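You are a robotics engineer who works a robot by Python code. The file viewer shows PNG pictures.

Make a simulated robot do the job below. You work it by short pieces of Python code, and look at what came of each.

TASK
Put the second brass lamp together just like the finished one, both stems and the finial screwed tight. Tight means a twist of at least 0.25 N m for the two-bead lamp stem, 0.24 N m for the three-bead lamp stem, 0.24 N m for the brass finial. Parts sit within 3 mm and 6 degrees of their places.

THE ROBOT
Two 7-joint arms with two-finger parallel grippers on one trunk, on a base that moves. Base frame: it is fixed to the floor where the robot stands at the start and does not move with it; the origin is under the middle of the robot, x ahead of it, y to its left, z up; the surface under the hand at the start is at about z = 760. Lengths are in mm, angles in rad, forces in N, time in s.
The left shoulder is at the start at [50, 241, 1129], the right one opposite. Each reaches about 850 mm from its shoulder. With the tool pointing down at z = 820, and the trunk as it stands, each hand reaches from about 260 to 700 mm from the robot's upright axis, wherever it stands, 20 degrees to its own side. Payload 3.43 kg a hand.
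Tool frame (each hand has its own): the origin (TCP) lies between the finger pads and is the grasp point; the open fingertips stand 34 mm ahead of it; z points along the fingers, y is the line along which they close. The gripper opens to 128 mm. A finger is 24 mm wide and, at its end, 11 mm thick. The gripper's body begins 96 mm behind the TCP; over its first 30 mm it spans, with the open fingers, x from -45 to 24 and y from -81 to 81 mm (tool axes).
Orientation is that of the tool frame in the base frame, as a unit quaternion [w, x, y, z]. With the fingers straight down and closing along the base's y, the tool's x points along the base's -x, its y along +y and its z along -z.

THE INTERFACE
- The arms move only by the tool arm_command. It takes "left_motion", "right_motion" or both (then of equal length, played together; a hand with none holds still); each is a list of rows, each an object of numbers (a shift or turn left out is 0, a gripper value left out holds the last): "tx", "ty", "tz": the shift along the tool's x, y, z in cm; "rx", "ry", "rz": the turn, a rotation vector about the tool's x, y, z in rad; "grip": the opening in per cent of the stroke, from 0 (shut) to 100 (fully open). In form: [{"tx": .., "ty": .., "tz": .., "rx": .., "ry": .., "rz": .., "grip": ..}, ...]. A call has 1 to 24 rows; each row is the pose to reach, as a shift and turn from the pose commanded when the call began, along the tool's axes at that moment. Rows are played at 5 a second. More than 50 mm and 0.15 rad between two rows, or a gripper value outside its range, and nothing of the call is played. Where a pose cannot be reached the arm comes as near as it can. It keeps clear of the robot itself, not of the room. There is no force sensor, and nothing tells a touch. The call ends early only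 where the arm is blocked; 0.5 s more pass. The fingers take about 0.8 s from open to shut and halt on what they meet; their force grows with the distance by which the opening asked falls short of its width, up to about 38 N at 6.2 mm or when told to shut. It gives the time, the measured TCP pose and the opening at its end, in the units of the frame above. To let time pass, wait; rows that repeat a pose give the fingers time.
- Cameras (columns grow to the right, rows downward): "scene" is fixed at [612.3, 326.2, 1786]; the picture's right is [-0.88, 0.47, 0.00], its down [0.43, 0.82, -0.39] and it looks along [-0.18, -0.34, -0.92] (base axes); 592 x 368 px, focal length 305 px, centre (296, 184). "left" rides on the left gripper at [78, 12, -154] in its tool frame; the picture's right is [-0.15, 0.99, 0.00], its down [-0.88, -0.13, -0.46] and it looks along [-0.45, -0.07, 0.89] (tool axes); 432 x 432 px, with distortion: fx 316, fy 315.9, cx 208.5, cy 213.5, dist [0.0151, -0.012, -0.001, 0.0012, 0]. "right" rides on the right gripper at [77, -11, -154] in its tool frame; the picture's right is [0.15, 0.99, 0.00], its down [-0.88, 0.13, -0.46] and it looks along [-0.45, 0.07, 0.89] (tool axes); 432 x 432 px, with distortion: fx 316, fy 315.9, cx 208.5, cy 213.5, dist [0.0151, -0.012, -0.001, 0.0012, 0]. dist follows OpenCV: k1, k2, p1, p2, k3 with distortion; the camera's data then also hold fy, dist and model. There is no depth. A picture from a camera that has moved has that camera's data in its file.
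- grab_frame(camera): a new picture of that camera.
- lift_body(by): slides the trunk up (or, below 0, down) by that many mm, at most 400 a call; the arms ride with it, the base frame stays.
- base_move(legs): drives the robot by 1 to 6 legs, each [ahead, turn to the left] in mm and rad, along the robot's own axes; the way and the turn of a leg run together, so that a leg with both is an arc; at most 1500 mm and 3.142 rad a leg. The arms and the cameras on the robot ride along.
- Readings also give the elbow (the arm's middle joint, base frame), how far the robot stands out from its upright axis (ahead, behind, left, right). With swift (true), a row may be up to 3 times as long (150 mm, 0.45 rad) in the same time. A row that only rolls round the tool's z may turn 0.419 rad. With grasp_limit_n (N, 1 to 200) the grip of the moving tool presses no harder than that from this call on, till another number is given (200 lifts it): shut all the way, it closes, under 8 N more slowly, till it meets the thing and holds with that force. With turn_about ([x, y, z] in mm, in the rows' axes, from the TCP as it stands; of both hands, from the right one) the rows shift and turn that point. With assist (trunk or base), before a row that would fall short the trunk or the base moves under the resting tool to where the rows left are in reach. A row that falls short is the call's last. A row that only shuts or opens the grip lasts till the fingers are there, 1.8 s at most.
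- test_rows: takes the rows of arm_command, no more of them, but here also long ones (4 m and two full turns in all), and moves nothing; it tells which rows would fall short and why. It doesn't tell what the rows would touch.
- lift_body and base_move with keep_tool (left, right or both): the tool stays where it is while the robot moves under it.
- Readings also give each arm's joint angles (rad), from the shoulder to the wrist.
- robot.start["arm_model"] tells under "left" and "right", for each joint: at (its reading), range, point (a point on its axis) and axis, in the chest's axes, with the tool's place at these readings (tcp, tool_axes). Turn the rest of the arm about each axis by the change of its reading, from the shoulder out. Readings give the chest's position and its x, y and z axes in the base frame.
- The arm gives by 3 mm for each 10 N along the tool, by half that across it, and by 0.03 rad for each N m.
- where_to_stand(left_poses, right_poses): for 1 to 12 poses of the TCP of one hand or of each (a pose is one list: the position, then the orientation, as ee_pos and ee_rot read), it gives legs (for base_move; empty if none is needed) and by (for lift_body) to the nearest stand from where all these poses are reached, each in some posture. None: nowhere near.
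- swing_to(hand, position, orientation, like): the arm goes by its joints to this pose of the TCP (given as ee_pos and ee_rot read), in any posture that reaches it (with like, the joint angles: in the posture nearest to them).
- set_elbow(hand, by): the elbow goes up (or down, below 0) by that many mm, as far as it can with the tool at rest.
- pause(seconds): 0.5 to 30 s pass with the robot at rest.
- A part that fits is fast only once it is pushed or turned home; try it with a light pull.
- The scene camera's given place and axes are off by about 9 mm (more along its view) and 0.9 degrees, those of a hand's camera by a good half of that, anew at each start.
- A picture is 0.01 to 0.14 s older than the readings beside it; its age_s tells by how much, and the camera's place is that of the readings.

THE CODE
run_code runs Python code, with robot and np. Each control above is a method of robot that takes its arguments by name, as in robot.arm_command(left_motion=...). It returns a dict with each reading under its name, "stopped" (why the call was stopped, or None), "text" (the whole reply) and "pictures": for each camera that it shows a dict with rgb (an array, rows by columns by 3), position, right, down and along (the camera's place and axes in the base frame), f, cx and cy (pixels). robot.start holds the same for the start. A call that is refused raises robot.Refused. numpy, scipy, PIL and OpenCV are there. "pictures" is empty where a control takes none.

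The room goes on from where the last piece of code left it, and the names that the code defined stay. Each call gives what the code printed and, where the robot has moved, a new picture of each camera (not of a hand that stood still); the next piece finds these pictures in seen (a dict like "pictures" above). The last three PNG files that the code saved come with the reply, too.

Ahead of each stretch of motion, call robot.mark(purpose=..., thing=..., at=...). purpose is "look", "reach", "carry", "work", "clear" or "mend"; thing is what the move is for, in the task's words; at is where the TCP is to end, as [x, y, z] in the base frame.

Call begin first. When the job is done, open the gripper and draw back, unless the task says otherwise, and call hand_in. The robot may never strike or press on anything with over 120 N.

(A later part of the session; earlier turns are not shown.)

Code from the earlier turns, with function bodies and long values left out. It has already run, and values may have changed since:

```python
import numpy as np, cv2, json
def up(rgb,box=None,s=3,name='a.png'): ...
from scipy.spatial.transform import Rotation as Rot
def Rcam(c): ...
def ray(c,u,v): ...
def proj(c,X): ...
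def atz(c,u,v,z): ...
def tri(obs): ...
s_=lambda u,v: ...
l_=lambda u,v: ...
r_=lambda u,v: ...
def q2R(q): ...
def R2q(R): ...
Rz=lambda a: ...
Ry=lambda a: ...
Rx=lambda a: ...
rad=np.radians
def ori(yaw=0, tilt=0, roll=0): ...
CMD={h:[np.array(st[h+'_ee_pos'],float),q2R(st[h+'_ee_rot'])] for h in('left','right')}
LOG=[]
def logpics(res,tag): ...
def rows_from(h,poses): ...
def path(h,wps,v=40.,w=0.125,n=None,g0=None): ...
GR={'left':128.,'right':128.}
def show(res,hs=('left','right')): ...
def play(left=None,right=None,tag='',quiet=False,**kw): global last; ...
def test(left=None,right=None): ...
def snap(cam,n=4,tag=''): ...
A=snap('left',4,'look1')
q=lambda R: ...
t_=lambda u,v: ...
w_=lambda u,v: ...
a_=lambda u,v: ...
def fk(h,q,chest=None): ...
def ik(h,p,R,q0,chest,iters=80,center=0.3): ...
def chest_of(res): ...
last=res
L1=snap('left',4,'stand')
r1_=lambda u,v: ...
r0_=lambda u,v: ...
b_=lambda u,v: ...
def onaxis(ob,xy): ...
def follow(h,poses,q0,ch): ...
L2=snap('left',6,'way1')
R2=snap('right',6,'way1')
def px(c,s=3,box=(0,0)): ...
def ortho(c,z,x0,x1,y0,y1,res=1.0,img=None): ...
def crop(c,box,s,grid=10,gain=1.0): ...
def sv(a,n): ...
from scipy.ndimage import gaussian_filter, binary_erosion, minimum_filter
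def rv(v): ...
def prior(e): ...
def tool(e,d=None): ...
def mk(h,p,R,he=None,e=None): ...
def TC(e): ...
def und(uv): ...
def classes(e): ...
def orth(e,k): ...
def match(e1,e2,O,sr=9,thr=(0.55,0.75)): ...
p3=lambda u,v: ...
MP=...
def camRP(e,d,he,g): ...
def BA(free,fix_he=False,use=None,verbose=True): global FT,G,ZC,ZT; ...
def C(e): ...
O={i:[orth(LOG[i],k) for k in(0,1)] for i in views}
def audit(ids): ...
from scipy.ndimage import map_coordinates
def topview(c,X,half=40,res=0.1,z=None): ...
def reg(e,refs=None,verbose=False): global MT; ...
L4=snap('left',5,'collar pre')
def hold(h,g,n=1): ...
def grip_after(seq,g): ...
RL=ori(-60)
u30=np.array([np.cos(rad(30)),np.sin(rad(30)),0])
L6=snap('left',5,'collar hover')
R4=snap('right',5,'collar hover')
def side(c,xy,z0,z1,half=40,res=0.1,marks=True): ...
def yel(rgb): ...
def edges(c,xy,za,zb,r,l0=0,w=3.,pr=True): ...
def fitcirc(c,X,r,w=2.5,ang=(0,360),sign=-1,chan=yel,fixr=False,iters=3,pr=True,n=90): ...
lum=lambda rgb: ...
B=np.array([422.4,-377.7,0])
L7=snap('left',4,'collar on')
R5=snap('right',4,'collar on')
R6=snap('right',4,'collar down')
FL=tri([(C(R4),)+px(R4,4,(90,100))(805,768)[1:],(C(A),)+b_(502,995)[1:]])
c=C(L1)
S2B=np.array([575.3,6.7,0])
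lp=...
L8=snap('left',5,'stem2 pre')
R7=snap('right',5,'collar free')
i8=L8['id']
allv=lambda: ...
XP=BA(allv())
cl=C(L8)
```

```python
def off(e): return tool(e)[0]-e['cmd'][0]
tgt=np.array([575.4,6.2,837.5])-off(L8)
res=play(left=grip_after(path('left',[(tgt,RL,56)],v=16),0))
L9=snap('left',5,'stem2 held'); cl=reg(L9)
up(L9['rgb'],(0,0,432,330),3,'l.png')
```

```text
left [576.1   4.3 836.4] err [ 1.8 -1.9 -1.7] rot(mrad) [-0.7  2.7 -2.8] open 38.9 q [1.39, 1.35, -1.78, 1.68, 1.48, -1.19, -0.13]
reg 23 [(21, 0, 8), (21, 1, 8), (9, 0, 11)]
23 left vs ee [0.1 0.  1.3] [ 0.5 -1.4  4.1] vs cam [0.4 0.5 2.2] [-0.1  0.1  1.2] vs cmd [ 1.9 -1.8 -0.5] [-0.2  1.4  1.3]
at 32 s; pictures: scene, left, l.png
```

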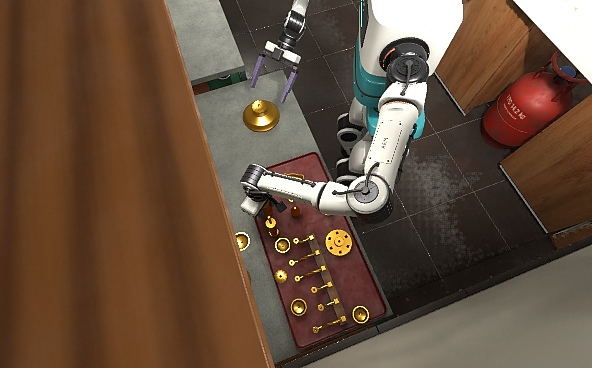

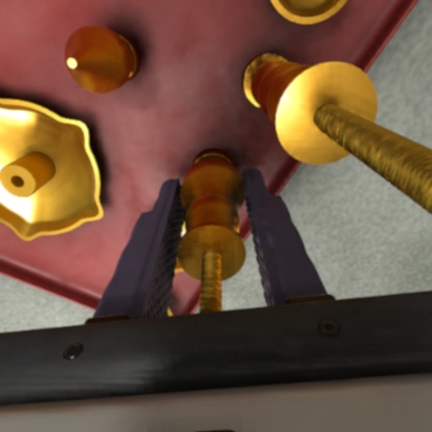

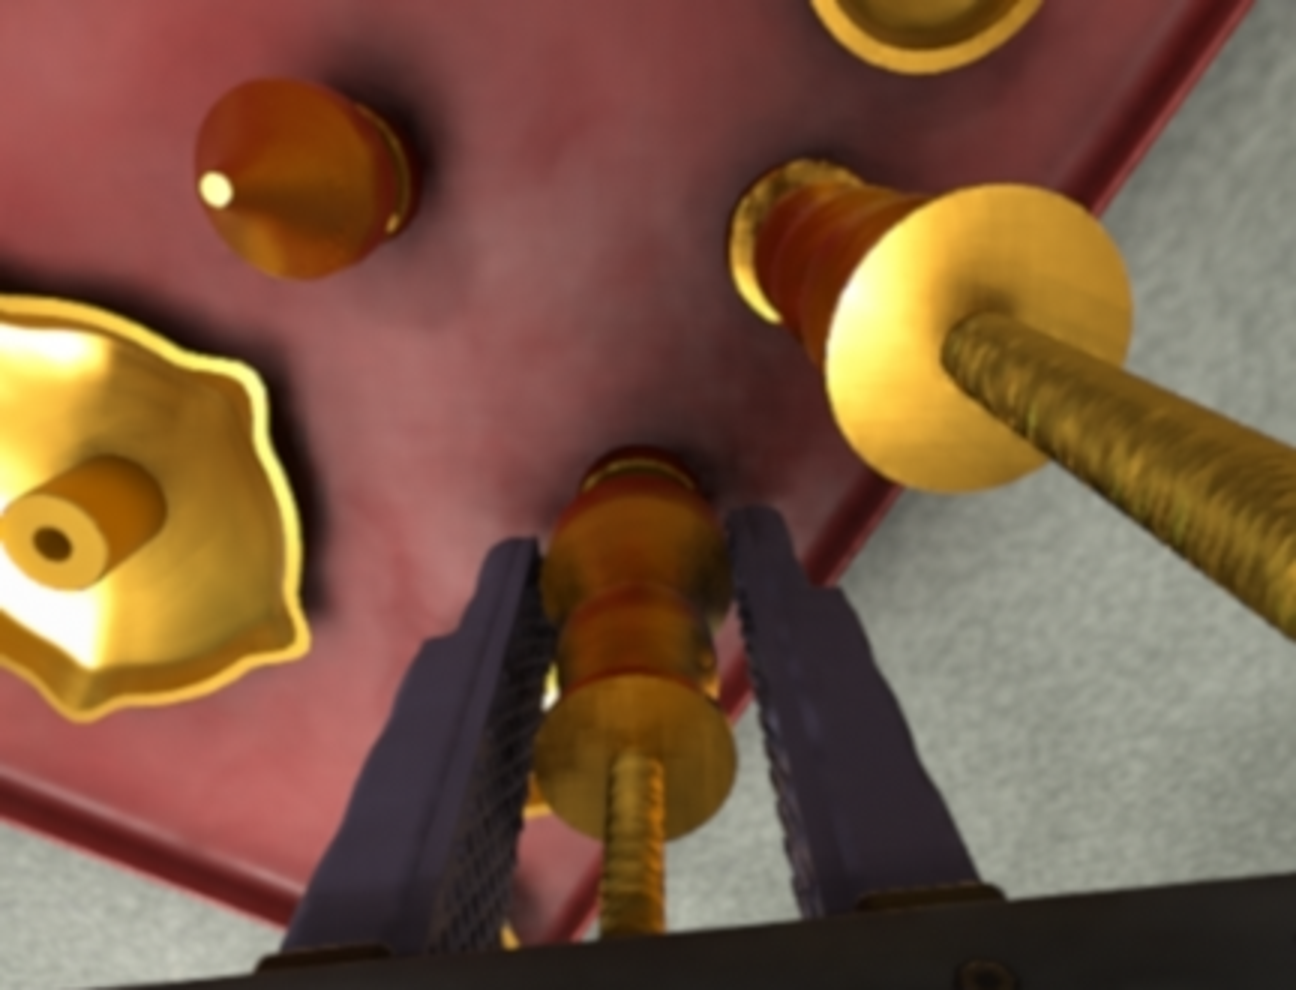

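```python
for e in (R5,R6,R7): e['d']=R4['d']
def radial(c,xy,angs,z,r0,r1):
    th=np.radians(angs); rr=np.arange(r0,r1,0.1); Pts=np.stack([xy[0]+np.outer(np.cos(th),rr),xy[1]+np.outer(np.sin(th),rr),np.full((len(th),len(rr)),z)],-1)
    uv=proj(c,Pts.reshape(-1,3)); return rr,map_coordinates(lum(c['rgb']),[uv[:,1],uv[:,0]],order=1).reshape(len(th),-1).mean(0)
for z in (775,780,785):
    print('z',z); fitcirc(C(L6),B+[0,0,z],58,4,ang=(85,150),sign=-1,chan=lum,fixr=False); fitcirc(C(R2),[463.3,-333.7,z],58,5,ang=(140,290),sign=-1,chan=lum)
im=C(R4)['rgb'].copy(); big=cv2.resize(im[50:240,110:320],None,fx=5,fy=5,interpolation=cv2.INTER_CUBIC)
th=np.linspace(0,2*np.pi,90)
for r,z,col in[(58,781,(0,255,255)),(27,798,(255,0,255)),(74,762,(0,255,0))]:
    for u,v in proj(C(R4),np.c_[B[0]+r*np.cos(th),B[1]+r*np.sin(th),np.full(90,z)]): cv2.circle(big,(int((u-110+.5)*5),int((v-50+.5)*5)),1,col,-1)
sv(big,'a.png')
big=cv2.resize(L6['rgb'][40:230,110:320],None,fx=5,fy=5,interpolation=cv2.INTER_CUBIC)
for r,z,col in[(58,781,(0,255,255)),(27,798,(255,0,255)),(74,762,(0,255,0))]:
    for u,v in proj(C(L6),np.c_[B[0]+r*np.cos(th),B[1]+r*np.sin(th),np.full(90,z)]): cv2.circle(big,(int((u-110+.5)*5),int((v-40+.5)*5)),1,col,-1)
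sv(big,'b.png')
```

```text
z 775
  circle (422.40, -378.53, 775.0) r 59.38  n 16/16 mad 0.06
  circle (469.49, -331.35, 775.0) r 61.89  n 37/37 mad 0.26
z 780
  circle (421.81, -377.08, 780.0) r 58.20  n 16/16 mad 0.06
  circle (466.37, -333.26, 780.0) r 60.97  n 37/37 mad 0.26
z 785
  circle (421.25, -375.72, 785.0) r 57.11  n 16/16 mad 0.06
  circle (463.25, -335.16, 785.0) r 60.02  n 37/37 mad 0.26
at 32 s; pictures: a.png, b.png
```

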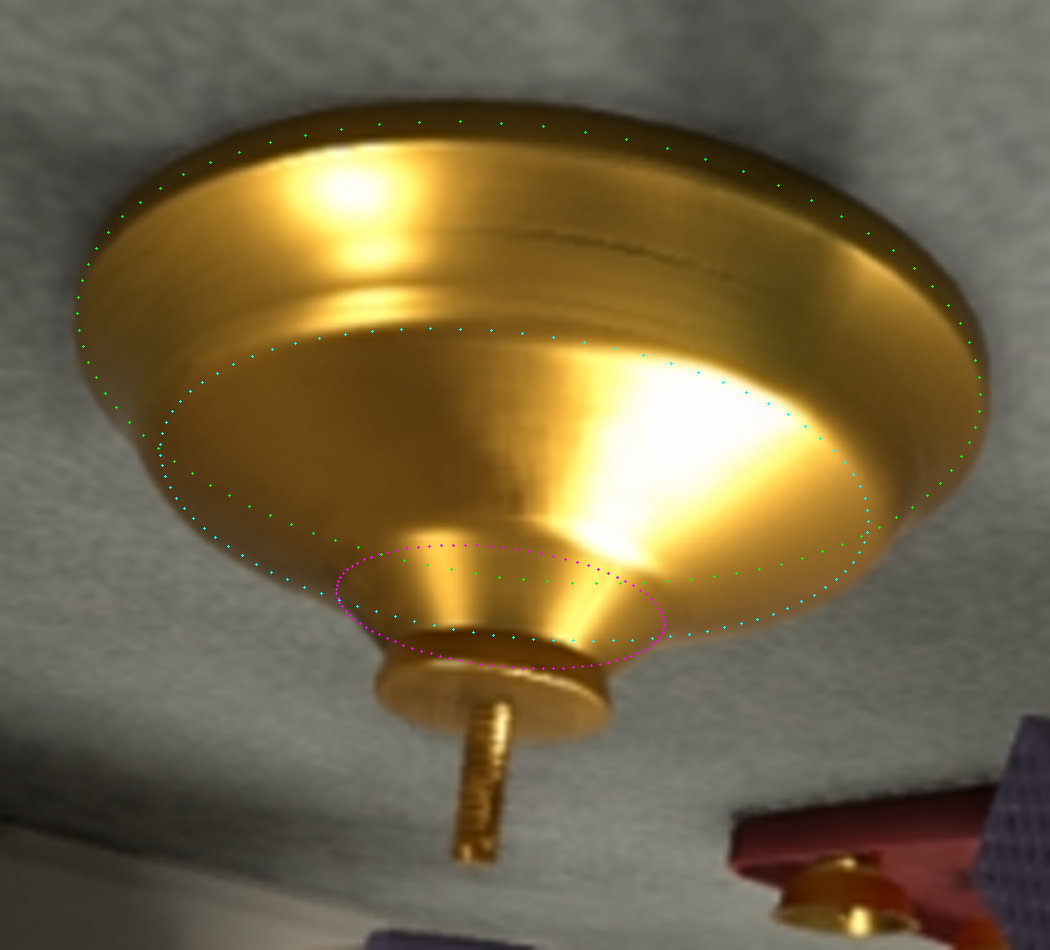

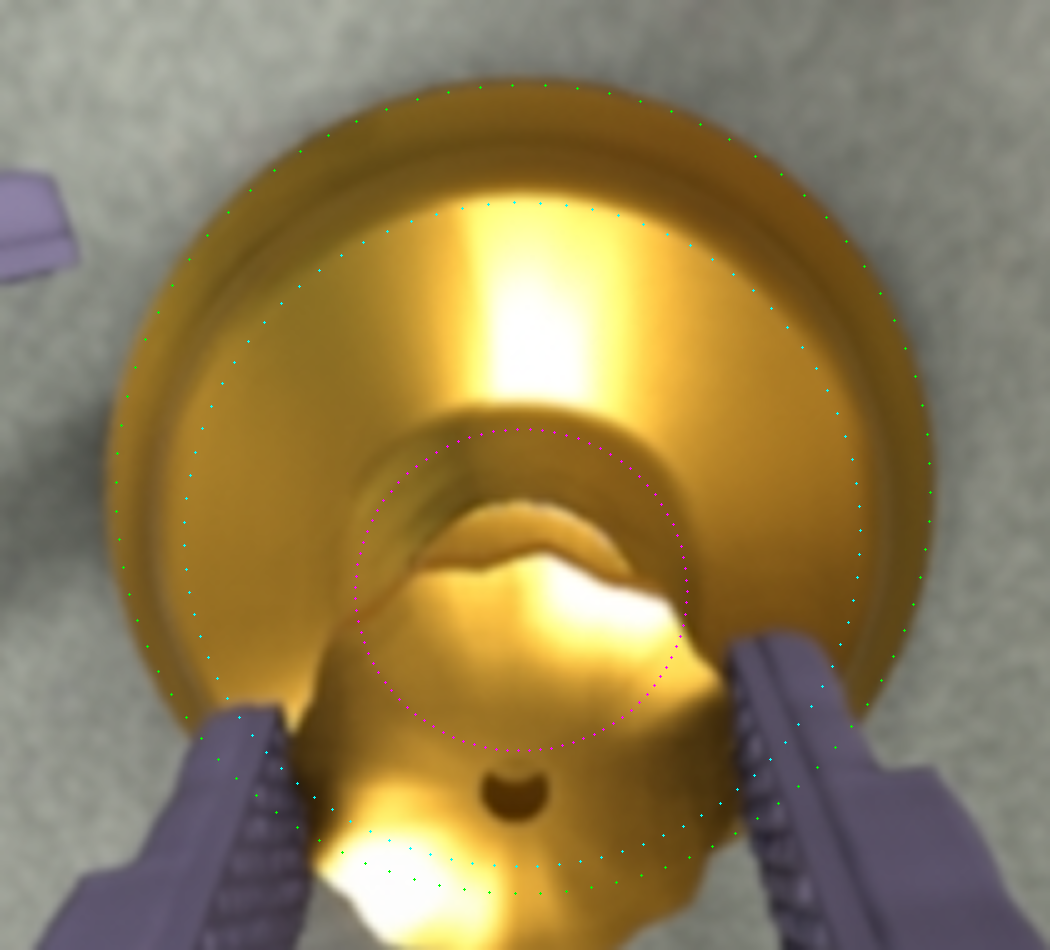

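```python
RR50=ori(30,50)
inh=tool(L9)[1].T@(np.array([575.4,6.2,764.2])-tool(L9)[0]); print('foot in hand',inh)
hov=B+[0,0,851]-RL@inh-np.array([1.7,-0.7,-0.8])
lp=path('left',[(CMD['left'][0]+[0,-2,50],RL,None),([555,-60,935],RL,None),([445,-330,945],RL,None),(hov+[0,0,8],RL,None),(hov,RL,None)],v=42)
pr_=B-17.8*u30+[0,0,818.6]-np.array([0.6,-1.5,0])
rp=path('right',[(pr_-20*u30+[0,0,22],RR50,96),(pr_+[0,0,8],RR50,90)],v=10)
print(len(lp),len(rp)); test(left=lp,right=rp+[rp[-1]]*(len(lp)-len(rp)))
robot.mark(purpose='carry',thing='two-bead lamp stem',at=(hov-[0,0,12]).tolist())
res=play(left=lp,right=rp)
L10=snap('left',5,'stem2 hover'); cl=reg(L10); R8=snap('right',5,'stem2 hover'); cr=reg(R8)
up(L10['rgb'],(100,40,340,310),4,'l.png'); sv(side(cr,B,780,885,60,0.12),'a.png')
```

```text
foot in hand [ 2.   0.3 73.5]
13 8
every row is in reach
left [ 422.5 -381.5  923.8] err [ 1.1 -2.6 -1.5] rot(mrad) [-0.7  2.7 -2.8] open 38.9 q [1.5, 0.33, -1.64, 1.53, 1.51, -1.47, 0.71]
right [ 405.8 -384.2  825.1] err [-0.6  0.9 -1.5] rot(mrad) [-1.4  4.3 -1.1] open 90.4 q [1.1, 0.56, -1.76, 1.76, -2.54, 0.43, -2.55]
reg 24 [(16, 0, 30), (18, 0, 30), (10, 0, 30), (7, 0, 15)]
24 left vs ee [-0.5  0.7 -0.5] [-1.  -4.2  3.3] vs cam [0.7 0.8 0. ] [-1.8 -3.1  0.1] vs cmd [ 0.6 -1.9 -2. ] [-1.7 -1.5  0.5]
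reg 25 [(5, 0, 15), (10, 0, 13), (7, 0, 9), (17, 0, 9)]
25 right vs ee [ 1.1 -1.   1.2] [-1.2  0.5  1.2] vs cam [ 0.2  0.7 -0.3] [-0.7  0.4 -1.1] vs cmd [ 0.5 -0.1 -0.3] [-2.6  4.8  0.1]
at 36 s; pictures: scene, right, left, l.png, a.png
```

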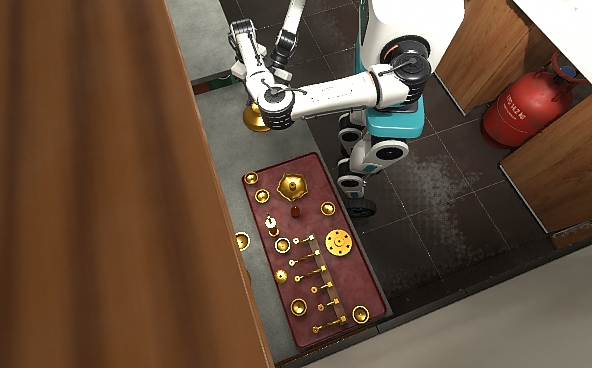

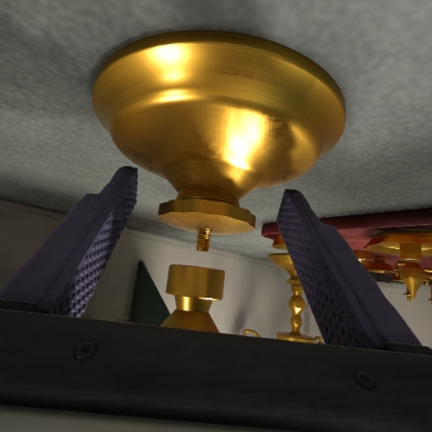

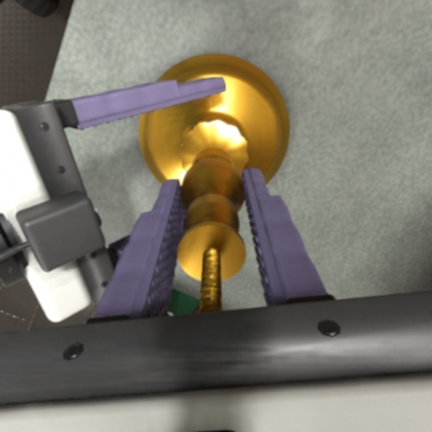

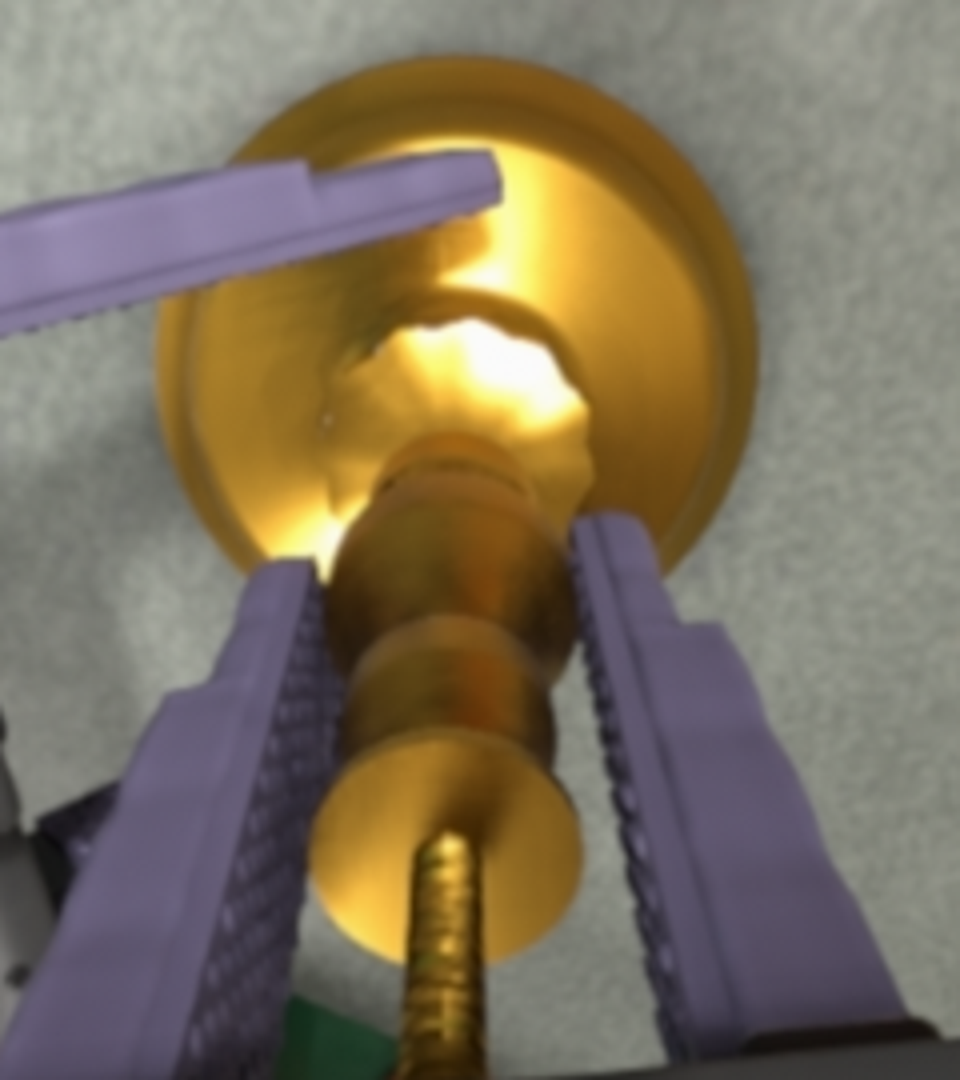

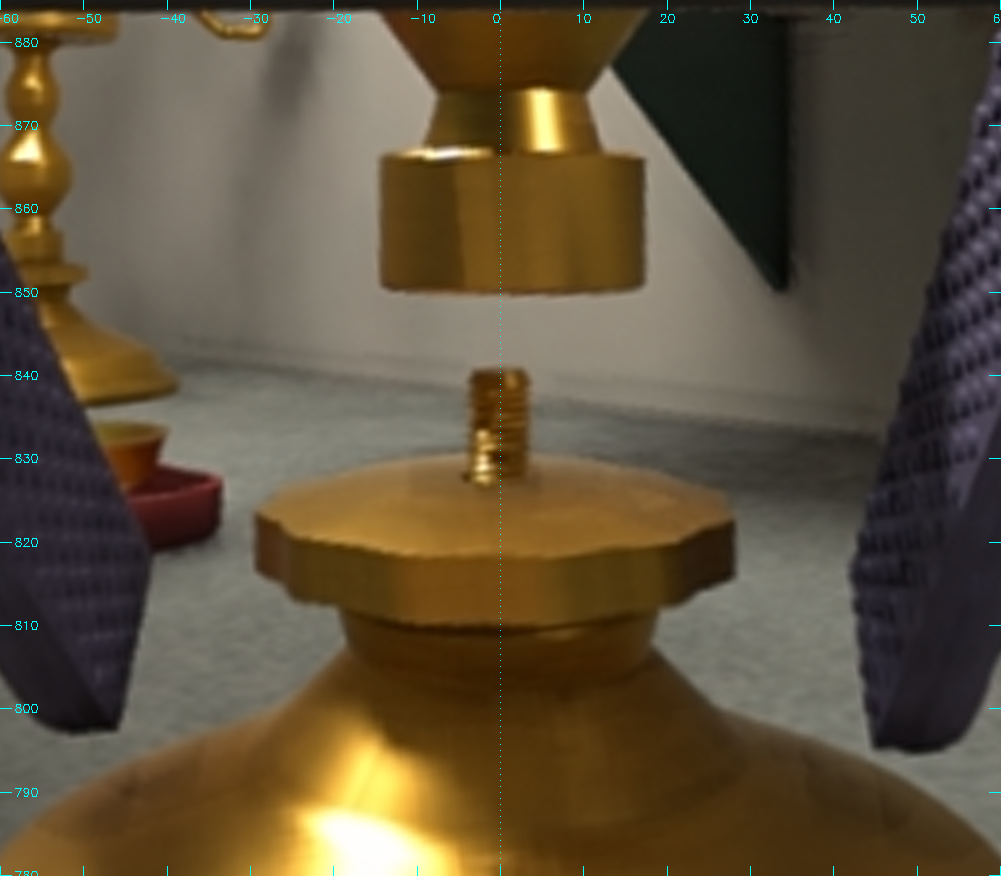

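```python
v30=np.array([u30[1],-u30[0],0])
def basefit(c,ang=[(-20,75),(185,250)]): return fitcirc(c,B+[0,0,762.5],75,4,ang=ang)
Xb,_=basefit(cl,[(-10,135),(185,250)]); print('base along u',(Xb-B)@u30,(Xb-B)@v30)
for e in (L6,L7):
    Xb,_=basefit(C(e),[(20,220)]); print('  earlier',(Xb-B)@u30,(Xb-B)@v30)
edges(cr,B,829,837,3.5); edges(cr,B,852,864,16,l0=1.5)
pT,RT=tool(L10); ft=pT+RT@inh; print('foot',ft,(ft-B)@u30,(ft-B)@v30)
Xf,_=fitcirc(cl,[ft[0],ft[1],ft[2]+114.3],15,2.5,ang=[(-30,250)],sign=0,chan=lum); print('flange',(Xf-B)@u30,(Xf-B)@v30)
sv(np.hstack([side(cl,B,790,930,35,0.14),side(cl,B,930,1070,35,0.14)]),'a.png')
```

```text
circle (421.17, -378.31, 762.5) r 74.39  n 51/52 mad 0.06
base along u -1.3703976875830157 -0.08527865845626159
  circle (422.04, -378.07, 762.5) r 74.75  n 50/50 mad 0.09
  earlier -0.4985984502379057 0.13506022322338815
  circle (421.32, -378.35, 762.5) r 74.64  n 50/50 mad 0.08
  earlier -1.2659903889245636 0.024103502131127774
  z 829-837: centre -0.20  dia 6.6
  z 852-864: centre 1.40  dia 31.2
foot [ 421.4 -379.1  849.8] -1.5392466596304382 0.6833414439475494
  circle (420.48, -378.63, 964.1) r 15.45  n 70/70 mad 0.24
flange -2.1247098217652054 -0.151124881383236
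at 36 s; pictures: a.png
```

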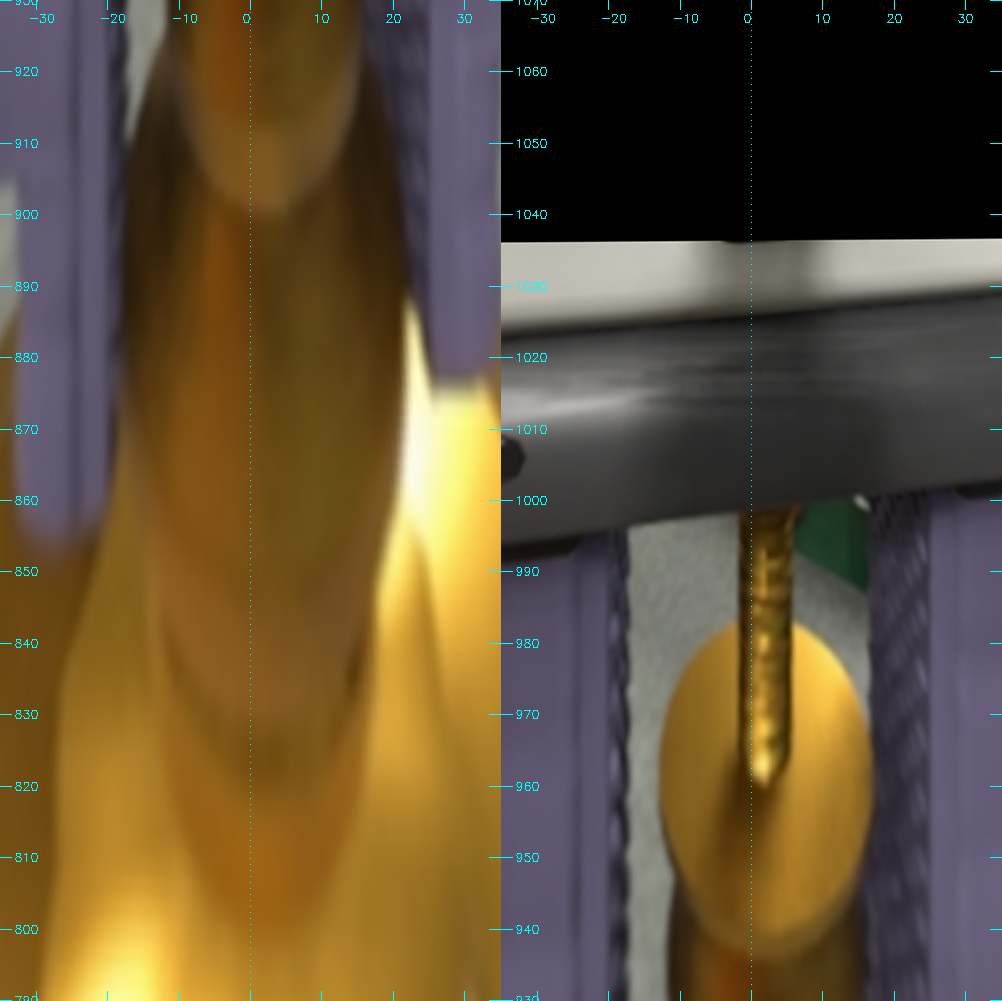

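```python
B=np.array([421.3,-378.3,0])
p0=CMD['left'][0]+0.6*u30-1.55*v30
rp=path('right',[(CMD['right'][0]+[0,0,-12],RR50,None)],v=5)
lp=path('left',[(p0+[0,0,-5],RL,None),(p0+[0,0,-12],RL,None)],v=3)
print(len(lp),len(rp))
res=play(left=lp,right=rp)
L11=snap('left',5,'stem2 on'); cl=reg(L11); R9=snap('right',5,'stem2 on'); cr=reg(R9)
edges(cr,B,829,835,3.5); edges(cr,B,842,852,16)
Xb,_=basefit(cl,[(-10,135),(185,250)]); print('base',(Xb-B)@u30,(Xb-B)@v30)
pT,RT=tool(L11); ft=pT+RT@inh; print('foot',ft,(ft-B)@u30,(ft-B)@v30)
sv(side(cr,B,775,875,60,0.12),'a.png')
```

```text
6 4
left [ 421.8 -377.1  913.9] err [0.7 0.1 0.6] rot(mrad) [ 0.   0.  -2.8] open 38.9 q [1.48, 0.34, -1.65, 1.53, 1.49, -1.46, 0.71]
right [ 408.5 -385.4  819.9] err [ 2.1 -0.3  5.3] rot(mrad) [ -0.5 -15.8   3.2] open 90.5 q [1.07, 0.55, -1.75, 1.73, -2.58, 0.41, -2.55]
reg 26 [(24, 0, 30), (16, 0, 30), (18, 0, 30), (10, 0, 30)]
26 left vs ee [-0.2  0.1  0.1] [-1.6  1.9  2.7] vs cam [ 0.3  0.6 -0. ] [-0.3  0.2  0.9] vs cmd [0.4 0.2 0.7] [-1.6  1.9 -0.1]
reg 27 [(5, 0, 11), (25, 0, 11), (10, 0, 11), (17, 0, 4)]
27 right vs ee [-0.3  0.7  0. ] [-1.6  2.7 -1.2] vs cam [0.8 0.5 1.7] [ 0.2  1.2 -0.1] vs cmd [1.9 0.4 5.3] [ -2.1 -13.1   2.1]
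  z 829-835: centre -0.00  dia 6.0
  z 842-852: centre -2.05  dia 30.7
  circle (420.69, -378.61, 762.5) r 74.61  n 52/52 mad 0.09
base -0.6879434194744787 -0.03431761221992302
foot [ 420.7 -375.2  840.5] 1.0354598893613343 -2.953341966394474
at 37 s; pictures: scene, right, left, a.png
```

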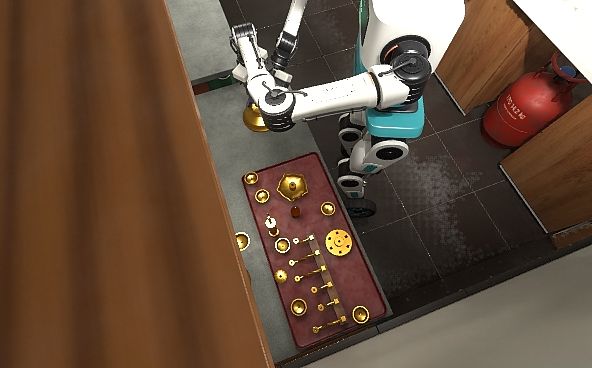

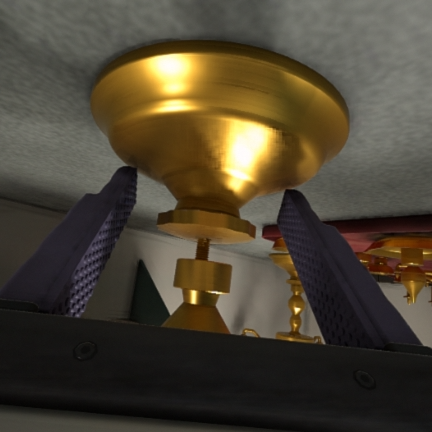

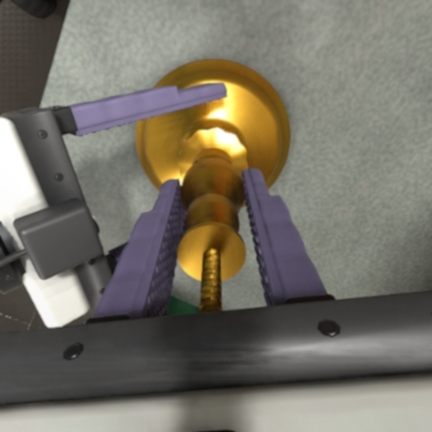

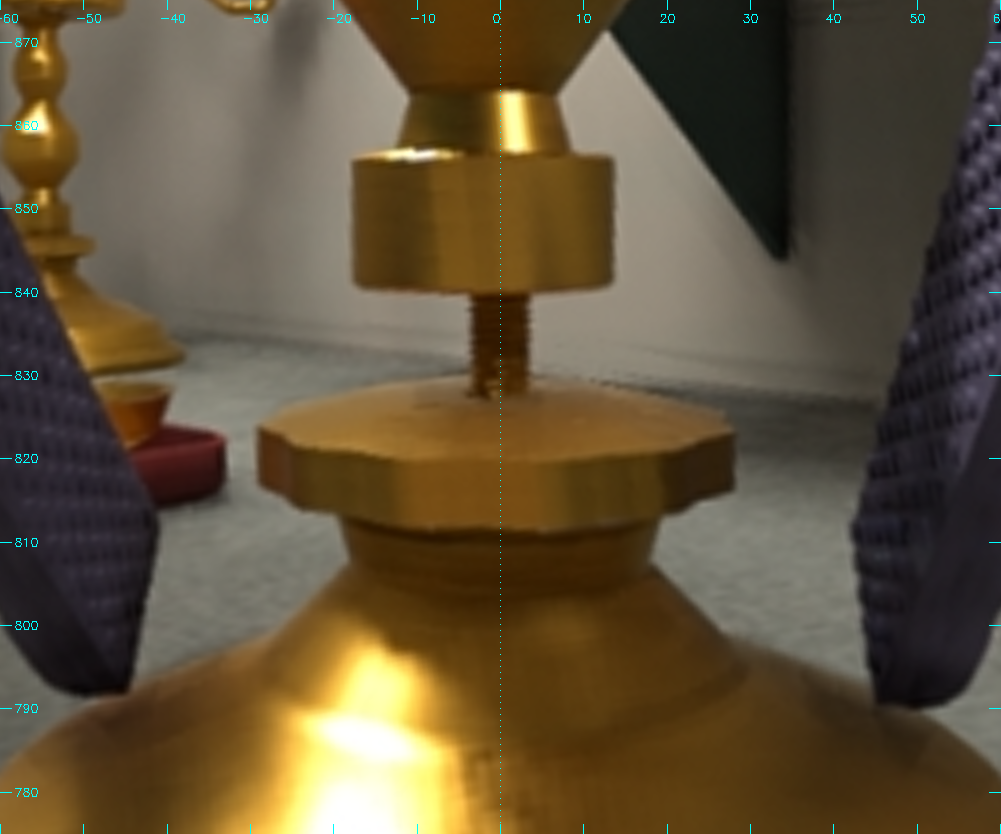

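```python
print(last['chest position'],last['chest axes'],last['robot x, y, heading'])
robot.mark(purpose='mend',thing='two-bead lamp stem',at=(B+[0,0,911]).tolist())
p0=CMD['left'][0].copy(); p1=p0-1.25*u30+2.05*v30
res=play(left=[(p0+[0,0,2.5],RL,None),((p0+p1)/2+[0,0,3.5],RL,None),(p1+[0,0,3.2],RL,None),(p1+[0,0,1.5],RL,None),(p1+[0,0,-0.5],RL,None)])
L12=snap('left',5,'stem2 on'); cl=reg(L12); R10=snap('right',5,'stem2 on'); cr=reg(R10)
edges(cr,B,829,835,3.5); edges(cr,B,842,852,16)
Xb,_=basefit(cl,[(-10,135),(185,250)]); print('base',(Xb-B)@u30,(Xb-B)@v30)
pT,RT=tool(L12); ft=pT+RT@inh; print('foot',ft,(ft-B)@u30,(ft-B)@v30)
sv(side(cr,B,810,875,40,0.1),'a.png')
```

```text
[-6.5, -174.7, 1214.4] [[0.851, -0.5251, 0.0006], [0.5251, 0.851, 0.0], [-0.0005, 0.0003, 1.0]] [-8.6, -174.6, -0.551]
left [ 420.5 -378.6  911.4] err [-0.6  1.  -1.4] rot(mrad) [0.  0.  1.7] open 38.9 q [1.48, 0.33, -1.65, 1.53, 1.48, -1.46, 0.71]
reg 28 [(26, 0, 30), (24, 0, 30), (16, 0, 30), (18, 0, 30)]
28 left vs ee [ 0.4 -0.8  0.3] [-1.2  0.1 -2.8] vs cam [-0.1  0.3  0.4] [-0.7  1.2 -1.7] vs cmd [-0.2  0.3 -1.1] [-1.2  0.1 -1.1]
reg 29 [(27, 0, 11), (5, 0, 10), (25, 0, 11), (10, 0, 11)]
29 right vs ee [-0.6  0.5 -0.1] [-0.7  2.2 -0.9] vs cam [0.5 0.2 1.6] [ 0.4  1.  -0.2] vs cmd [1.6 0.2 5.1] [ -1.2 -13.7   2.3]
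  z 829-835: centre -0.00  dia 6.0
  z 842-852: centre -0.60  dia 31.0
  circle (420.48, -378.66, 762.5) r 74.59  n 52/52 mad 0.09
base -0.8877505825019378 -0.09341430328352107
foot [ 420.2 -377.6  838.2] -0.6239490186579548 -1.21509937570438
at 39 s; pictures: scene, a.png
```

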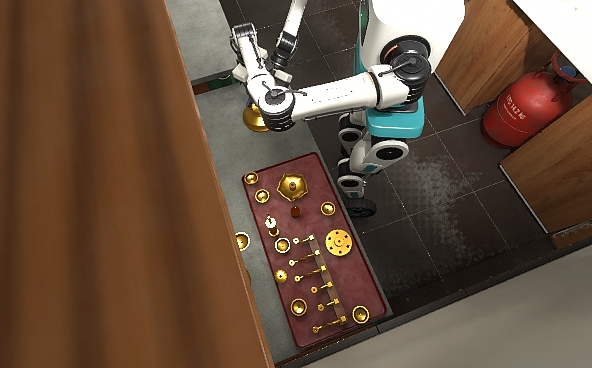

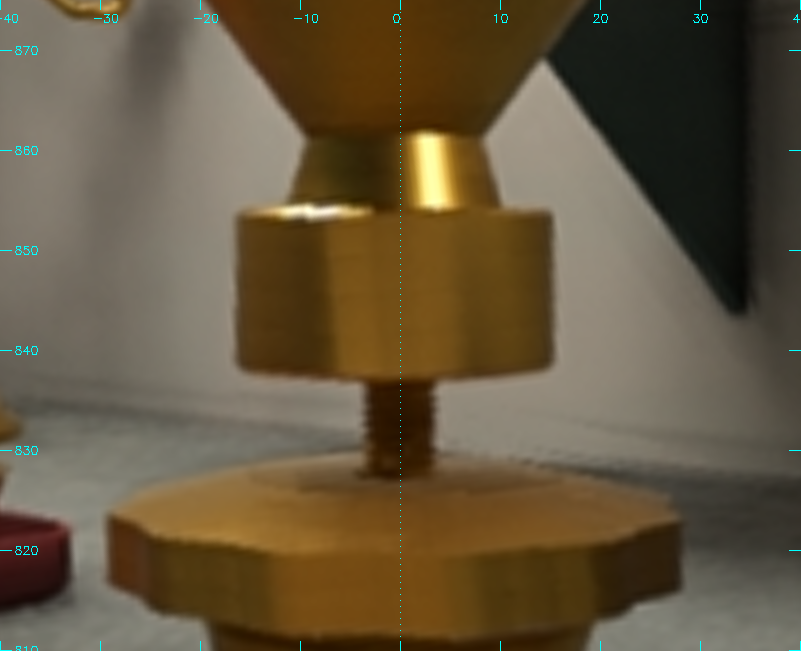

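```python
def footz(c,xy,r,za,zb):
    """height of a turned part's lower edge, read at both its sides"""
    im,ls,zs,rt=side(c,xy,za,zb,r+3,0.1,False); y=yel(im); out=[]
    for s in(-1,1):
        m=(s*ls>r-3.0)&(s*ls<r-1.0); g=np.gradient(gaussian_filter(y[:,m].mean(1),2)); out.append(round(float(zs[np.argmin(g)]),1))
    return out
print(footz(cr,B,15.6,832,845))
robot.mark(purpose='work',thing='two-bead lamp stem',at=(B+[0,0,900]).tolist())
p1=CMD['left'][0]+0.4*v30+[0,0,-5]
res=play(left=path('left',[(p1,RL,None)],v=2.5))
L13=snap('left',5,'stem2 in'); cl=reg(L13); R11=snap('right',5,'stem2 in'); cr=reg(R11)
edges(cr,B,838,848,16); print(footz(cr,B,15.6,830,842))
pT,RT=tool(L13); ft=pT+RT@inh; print('foot',ft,(ft-B)@u30,(ft-B)@v30)
sv(side(cr,B,810,875,40,0.1),'a.png')
```

```text
[837.9, 838.1]
left [ 421.7 -380.   906.8] err [ 0.4 -0.  -1. ] rot(mrad) [ 1.7 -1.   1.7] open 38.9 q [1.47, 0.32, -1.66, 1.52, 1.48, -1.45, 0.71]
reg 30 [(28, 0, 30), (26, 0, 30), (24, 0, 30), (16, 0, 30)]
30 left vs ee [-0.8 -0.2 -0.2] [ 0.7 -1.7 -1.4] vs cam [0.1 0.7 0.4] [ 1.   1.1 -0.7] vs cmd [-0.4 -0.2 -1.2] [ 2.4 -2.7  0.3]
reg 31 [(27, 0, 11), (29, 0, 11), (5, 0, 10), (25, 0, 11)]
31 right vs ee [-0.5  0.5 -0.5] [-1.3  2.  -0.8] vs cam [0.6 0.3 1.1] [0.2 0.4 0. ] vs cmd [1.7 0.2 4.7] [ -1.7 -13.8   2.4]
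  z 838-848: centre 0.10  dia 31.0
[832.8, 832.6]
foot [ 420.4 -378.1  833.1] -0.7036015495213471 -0.5965479459832413
at 40 s; pictures: scene, left, a.png
```

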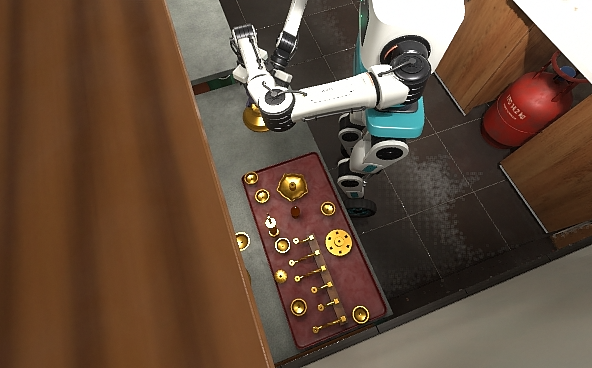

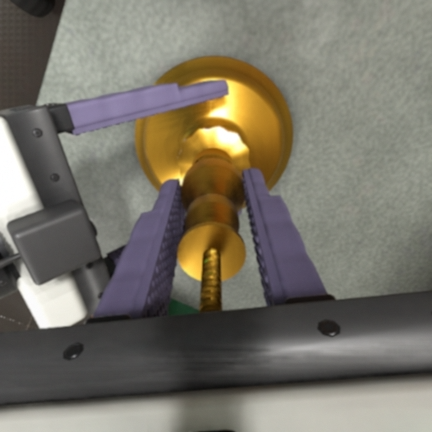

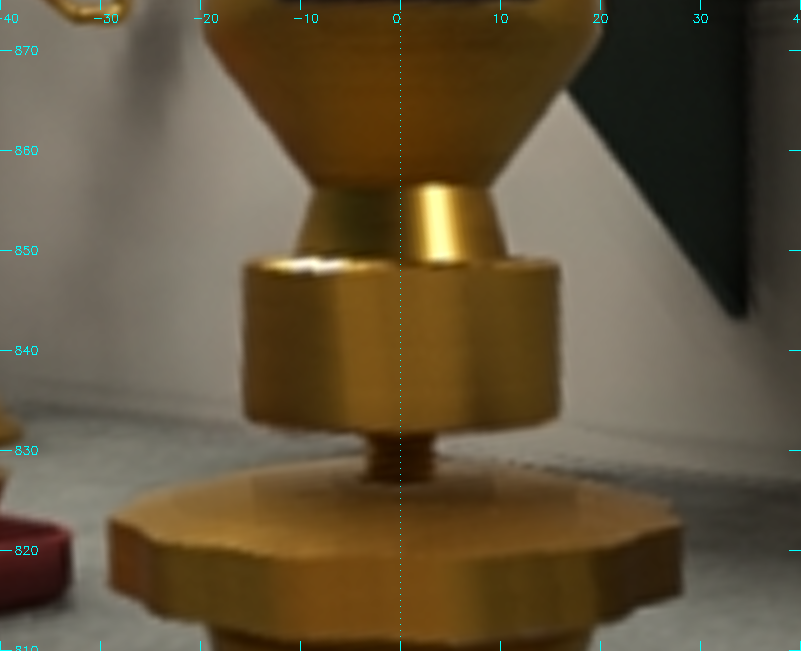

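```python
res=play(left=path('left',[(CMD['left'][0]+[0,0,-5],RL,None)],v=2.5))
L14=snap('left',5,'stem2 in'); cl=reg(L14); R12=snap('right',5,'stem2 in'); R12['d']=R11['d']; R12['pr']=R11['pr']; cr=C(R12)
edges(cr,B,835,843,16); print(footz(cr,B,15.6,826,838))
pT,RT=tool(L14); ft=pT+RT@inh; print('foot',ft,(ft-B)@u30,(ft-B)@v30)
sv(side(cr,B,810,875,40,0.1),'a.png')
```

```text
left [ 422.5 -380.1  906.2] err [ 1.2 -0.1  3.4] rot(mrad) [ 3.5 -2.  -0. ] open 38.9 q [1.46, 0.32, -1.66, 1.51, 1.48, -1.45, 0.71]
reg 32 [(26, 0, 30), (28, 0, 30), (30, 0, 30), (24, 0, 30)]
32 left vs ee [-1.1  0.1 -1.1] [ 0.8 -1.9  0.5] vs cam [ 0.7 -1.1 -0.4] [ 1.6 -2.5  0.8] vs cmd [ 0.1 -0.   2.3] [ 4.2 -3.9  0.5]
  z 835-843: centre 0.15  dia 30.9
[831.7, 831.4]
foot [ 420.9 -377.8  831.6] -0.07537309719713983 -0.5917209200604777
at 41 s; pictures: scene, a.png
```

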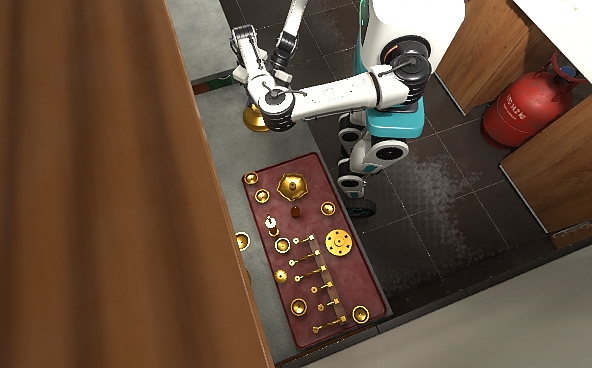

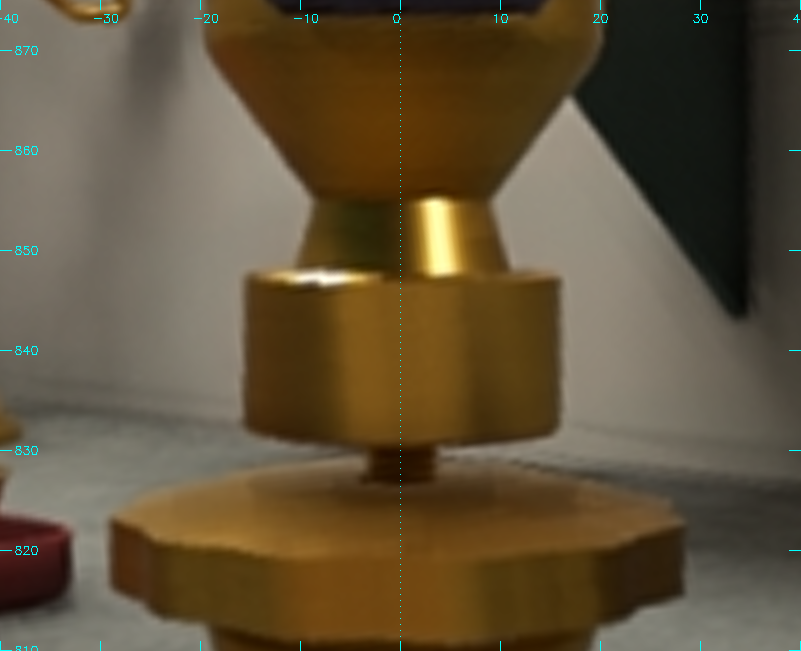

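```python
def roll(h,ang,about=None,step=0.36,pre=None,post=None,g=None,quiet=False,**kw):
    """pure roll about the tool's z (+ is clockwise from above); pre/post: grip (mm) rows before/after"""
    global last
    N=int(np.ceil(abs(ang)/step+0.8)); k=np.arange(N); wt=np.minimum(1,np.minimum((k+1)/1.7,(N-k)/1.7)); u=np.cumsum(wt)/wt.sum()*ang
    rows=[dict(rz=float(a)) for a in u]; gp=lambda x:float(x/128*100)
    if g is not None:
        for r in rows: r['grip']=gp(g)
        GR[h]=g
    if pre is not None: rows=[dict(grip=gp(pre))]+rows; GR[h]=pre
    if post is not None: rows.append(dict(rz=float(ang),grip=gp(post))); GR[h]=post
    if about is not None: kw['turn_about']=[float(x) for x in about]
    res=robot.arm_command(**{h+'_motion':rows},**kw); last=res
    p,R=CMD[h]; R2=R@Rz(ang); a=np.zeros(3) if about is None else np.array(about,float); CMD[h]=[p+R@a-R2@a,R2]
    if not quiet: show(res,[h])
    if res['stopped']: print(res['text'])
    return res
def rcheck(tag,ref,r=15.6,za=824,zb=838,zc=(835,843),xy=None):
    e=snap('right',5,tag); e['d']=ref['d']; e['pr']=ref['pr']; c=C(e); xy=B if xy is None else xy
    edges(c,xy,*zc,r+0.4); print('  foot z',footz(c,xy,r,za,zb)); return e,c
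res=roll('left',rad(180),about=[1.5,0,0],step=0.3)
R13,cr=rcheck('turn1',R11)
L15=snap('left',4,'turn1'); cl=reg(L15)
sv(side(cr,B,810,875,40,0.1),'a.png')
```

```text
left [ 420.2 -376.6  905.9] err [0.4 0.8 3.1] rot(mrad) [1.  1.7 7.2] open 38.9 q [1.51, 0.33, -1.72, 1.54, 1.52, -1.4, -2.41]
  z 835-843: centre 0.30  dia 31.0
  foot z [831.0, 830.7]
reg 35 [(5, 0, 29), (10, 0, 30), (24, 0, 30), (26, 0, 30)]
35 left vs ee [-0.2 -1.  -1.3] [ 3.9 -3.5 -0. ] vs cam [ 0.5 -2.9  0.7] [ 5.8 -2.3 -0. ] vs cmd [ 0.2 -0.2  1.8] [ 4.9 -1.8  7.2]
at 44 s; pictures: scene, left, a.png
```

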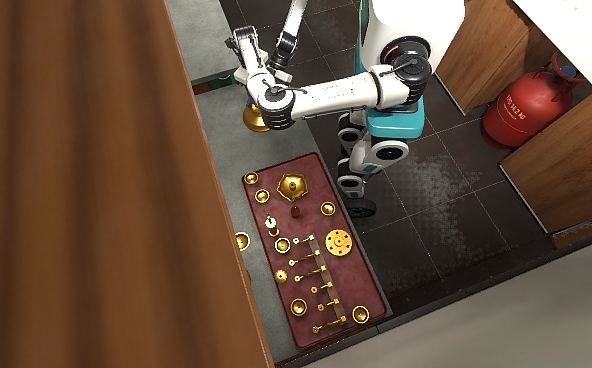

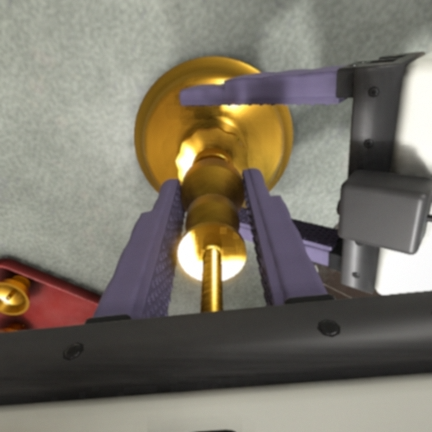

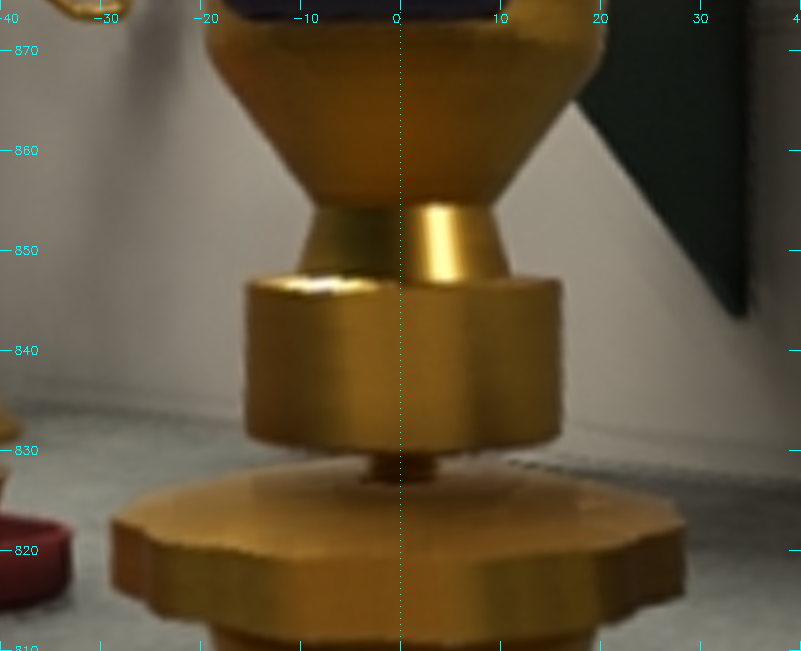

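```python
def recentre(d,ang): 
    a=np.linalg.solve((np.eye(3)-Rz(ang))[:2,:2],np.array(d[:2],float)); return [a[0],a[1],0]
j7=lambda h='left':last[h+'_joint angles'][6]
back=-(2.7-j7())
res=roll('left',back,about=recentre([1.5,0],back),step=0.41,pre=51,post=0)
res=roll('left',5.4,step=0.38)
R14,cr=rcheck('turn2',R11)
sv(side(cr,B,810,875,40,0.1),'a.png')
```

```text
left [ 419.6 -379.5  902.7] err [-0.9 -0.8 -0.1] rot(mrad) [ 0.9 -1.8  3.9] open 38.9 q [1.42, 0.33, -1.6, 1.52, 1.43, -1.49, 2.68]
left [ 421.2 -380.6  901.8] err [ 0.7 -1.9 -1. ] rot(mrad) [-2.8 -0.3 -2.2] open 38.9 q [1.51, 0.32, -1.72, 1.53, 1.52, -1.39, -2.71]
  z 835-843: centre -0.10  dia 31.0
  foot z [829.8, 829.8]
at 52 s; pictures: scene, left, a.png
```

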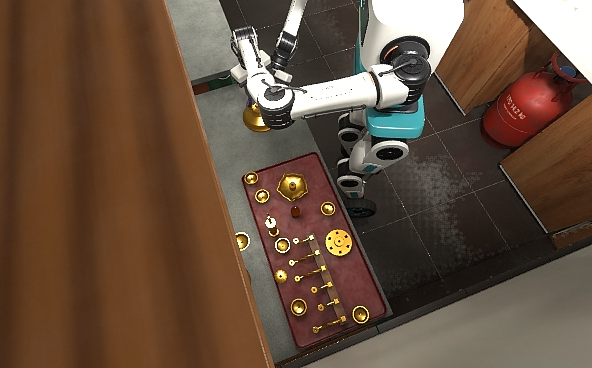

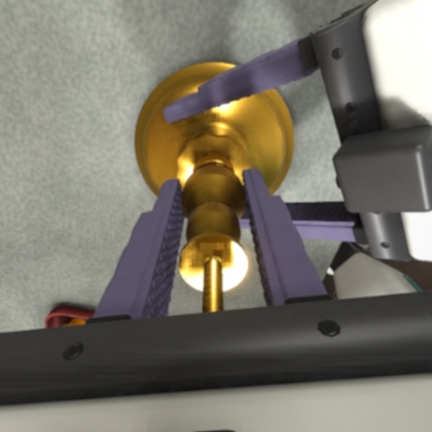

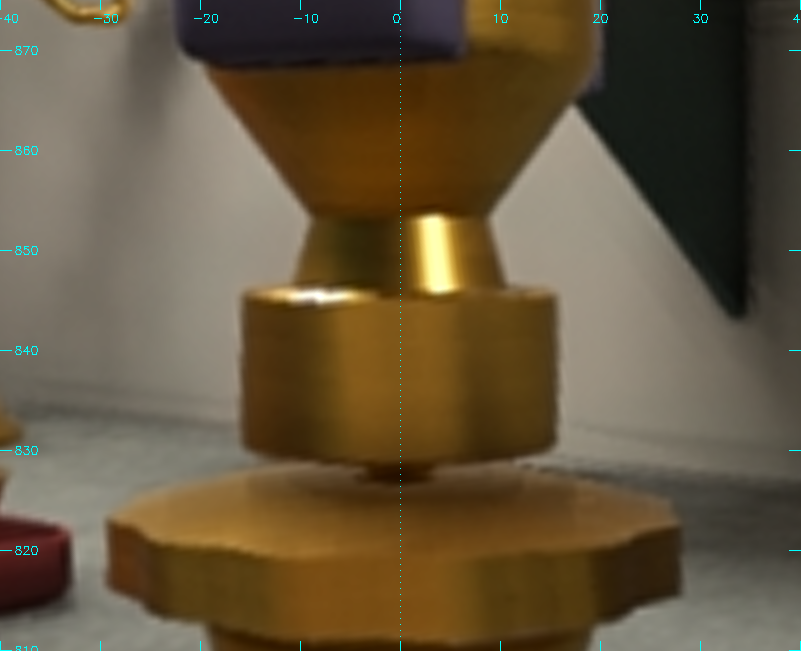

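```python
def lag(h='left'):
    return Rot.from_matrix(q2R(last[h+'_ee_rot'])@CMD[h][1].T).as_rotvec()[2]*1000
for k in range(2):
    roll('left',-5.4,step=0.41,pre=51,post=0,quiet=True)
    res=roll('left',5.4,step=0.38)
    R15,cr=rcheck('turn',R11,za=822,zb=834,zc=(832,840))
    if lag()>14 or res['stopped']: break
sv(side(cr,B,810,875,40,0.1),'a.png')
```

```text
left [ 421.  -379.8  901.1] err [ 0.5 -1.1 -1.7] rot(mrad) [-2.8 -0.3  3.4] open 38.9 q [1.49, 0.32, -1.72, 1.52, 1.5, -1.39, -2.71]
  z 832-840: centre 0.05  dia 31.1
  foot z [828.6, 828.4]
left [ 421.7 -379.   900.7] err [ 1.2 -0.3 -2.1] rot(mrad) [-4.9 -6.3 -2.2] open 39.3 q [1.51, 0.32, -1.73, 1.53, 1.52, -1.39, -2.71]
  z 832-840: centre -0.15  dia 31.1
  foot z [827.5, 827.3]
at 70 s; pictures: scene, a.png
```

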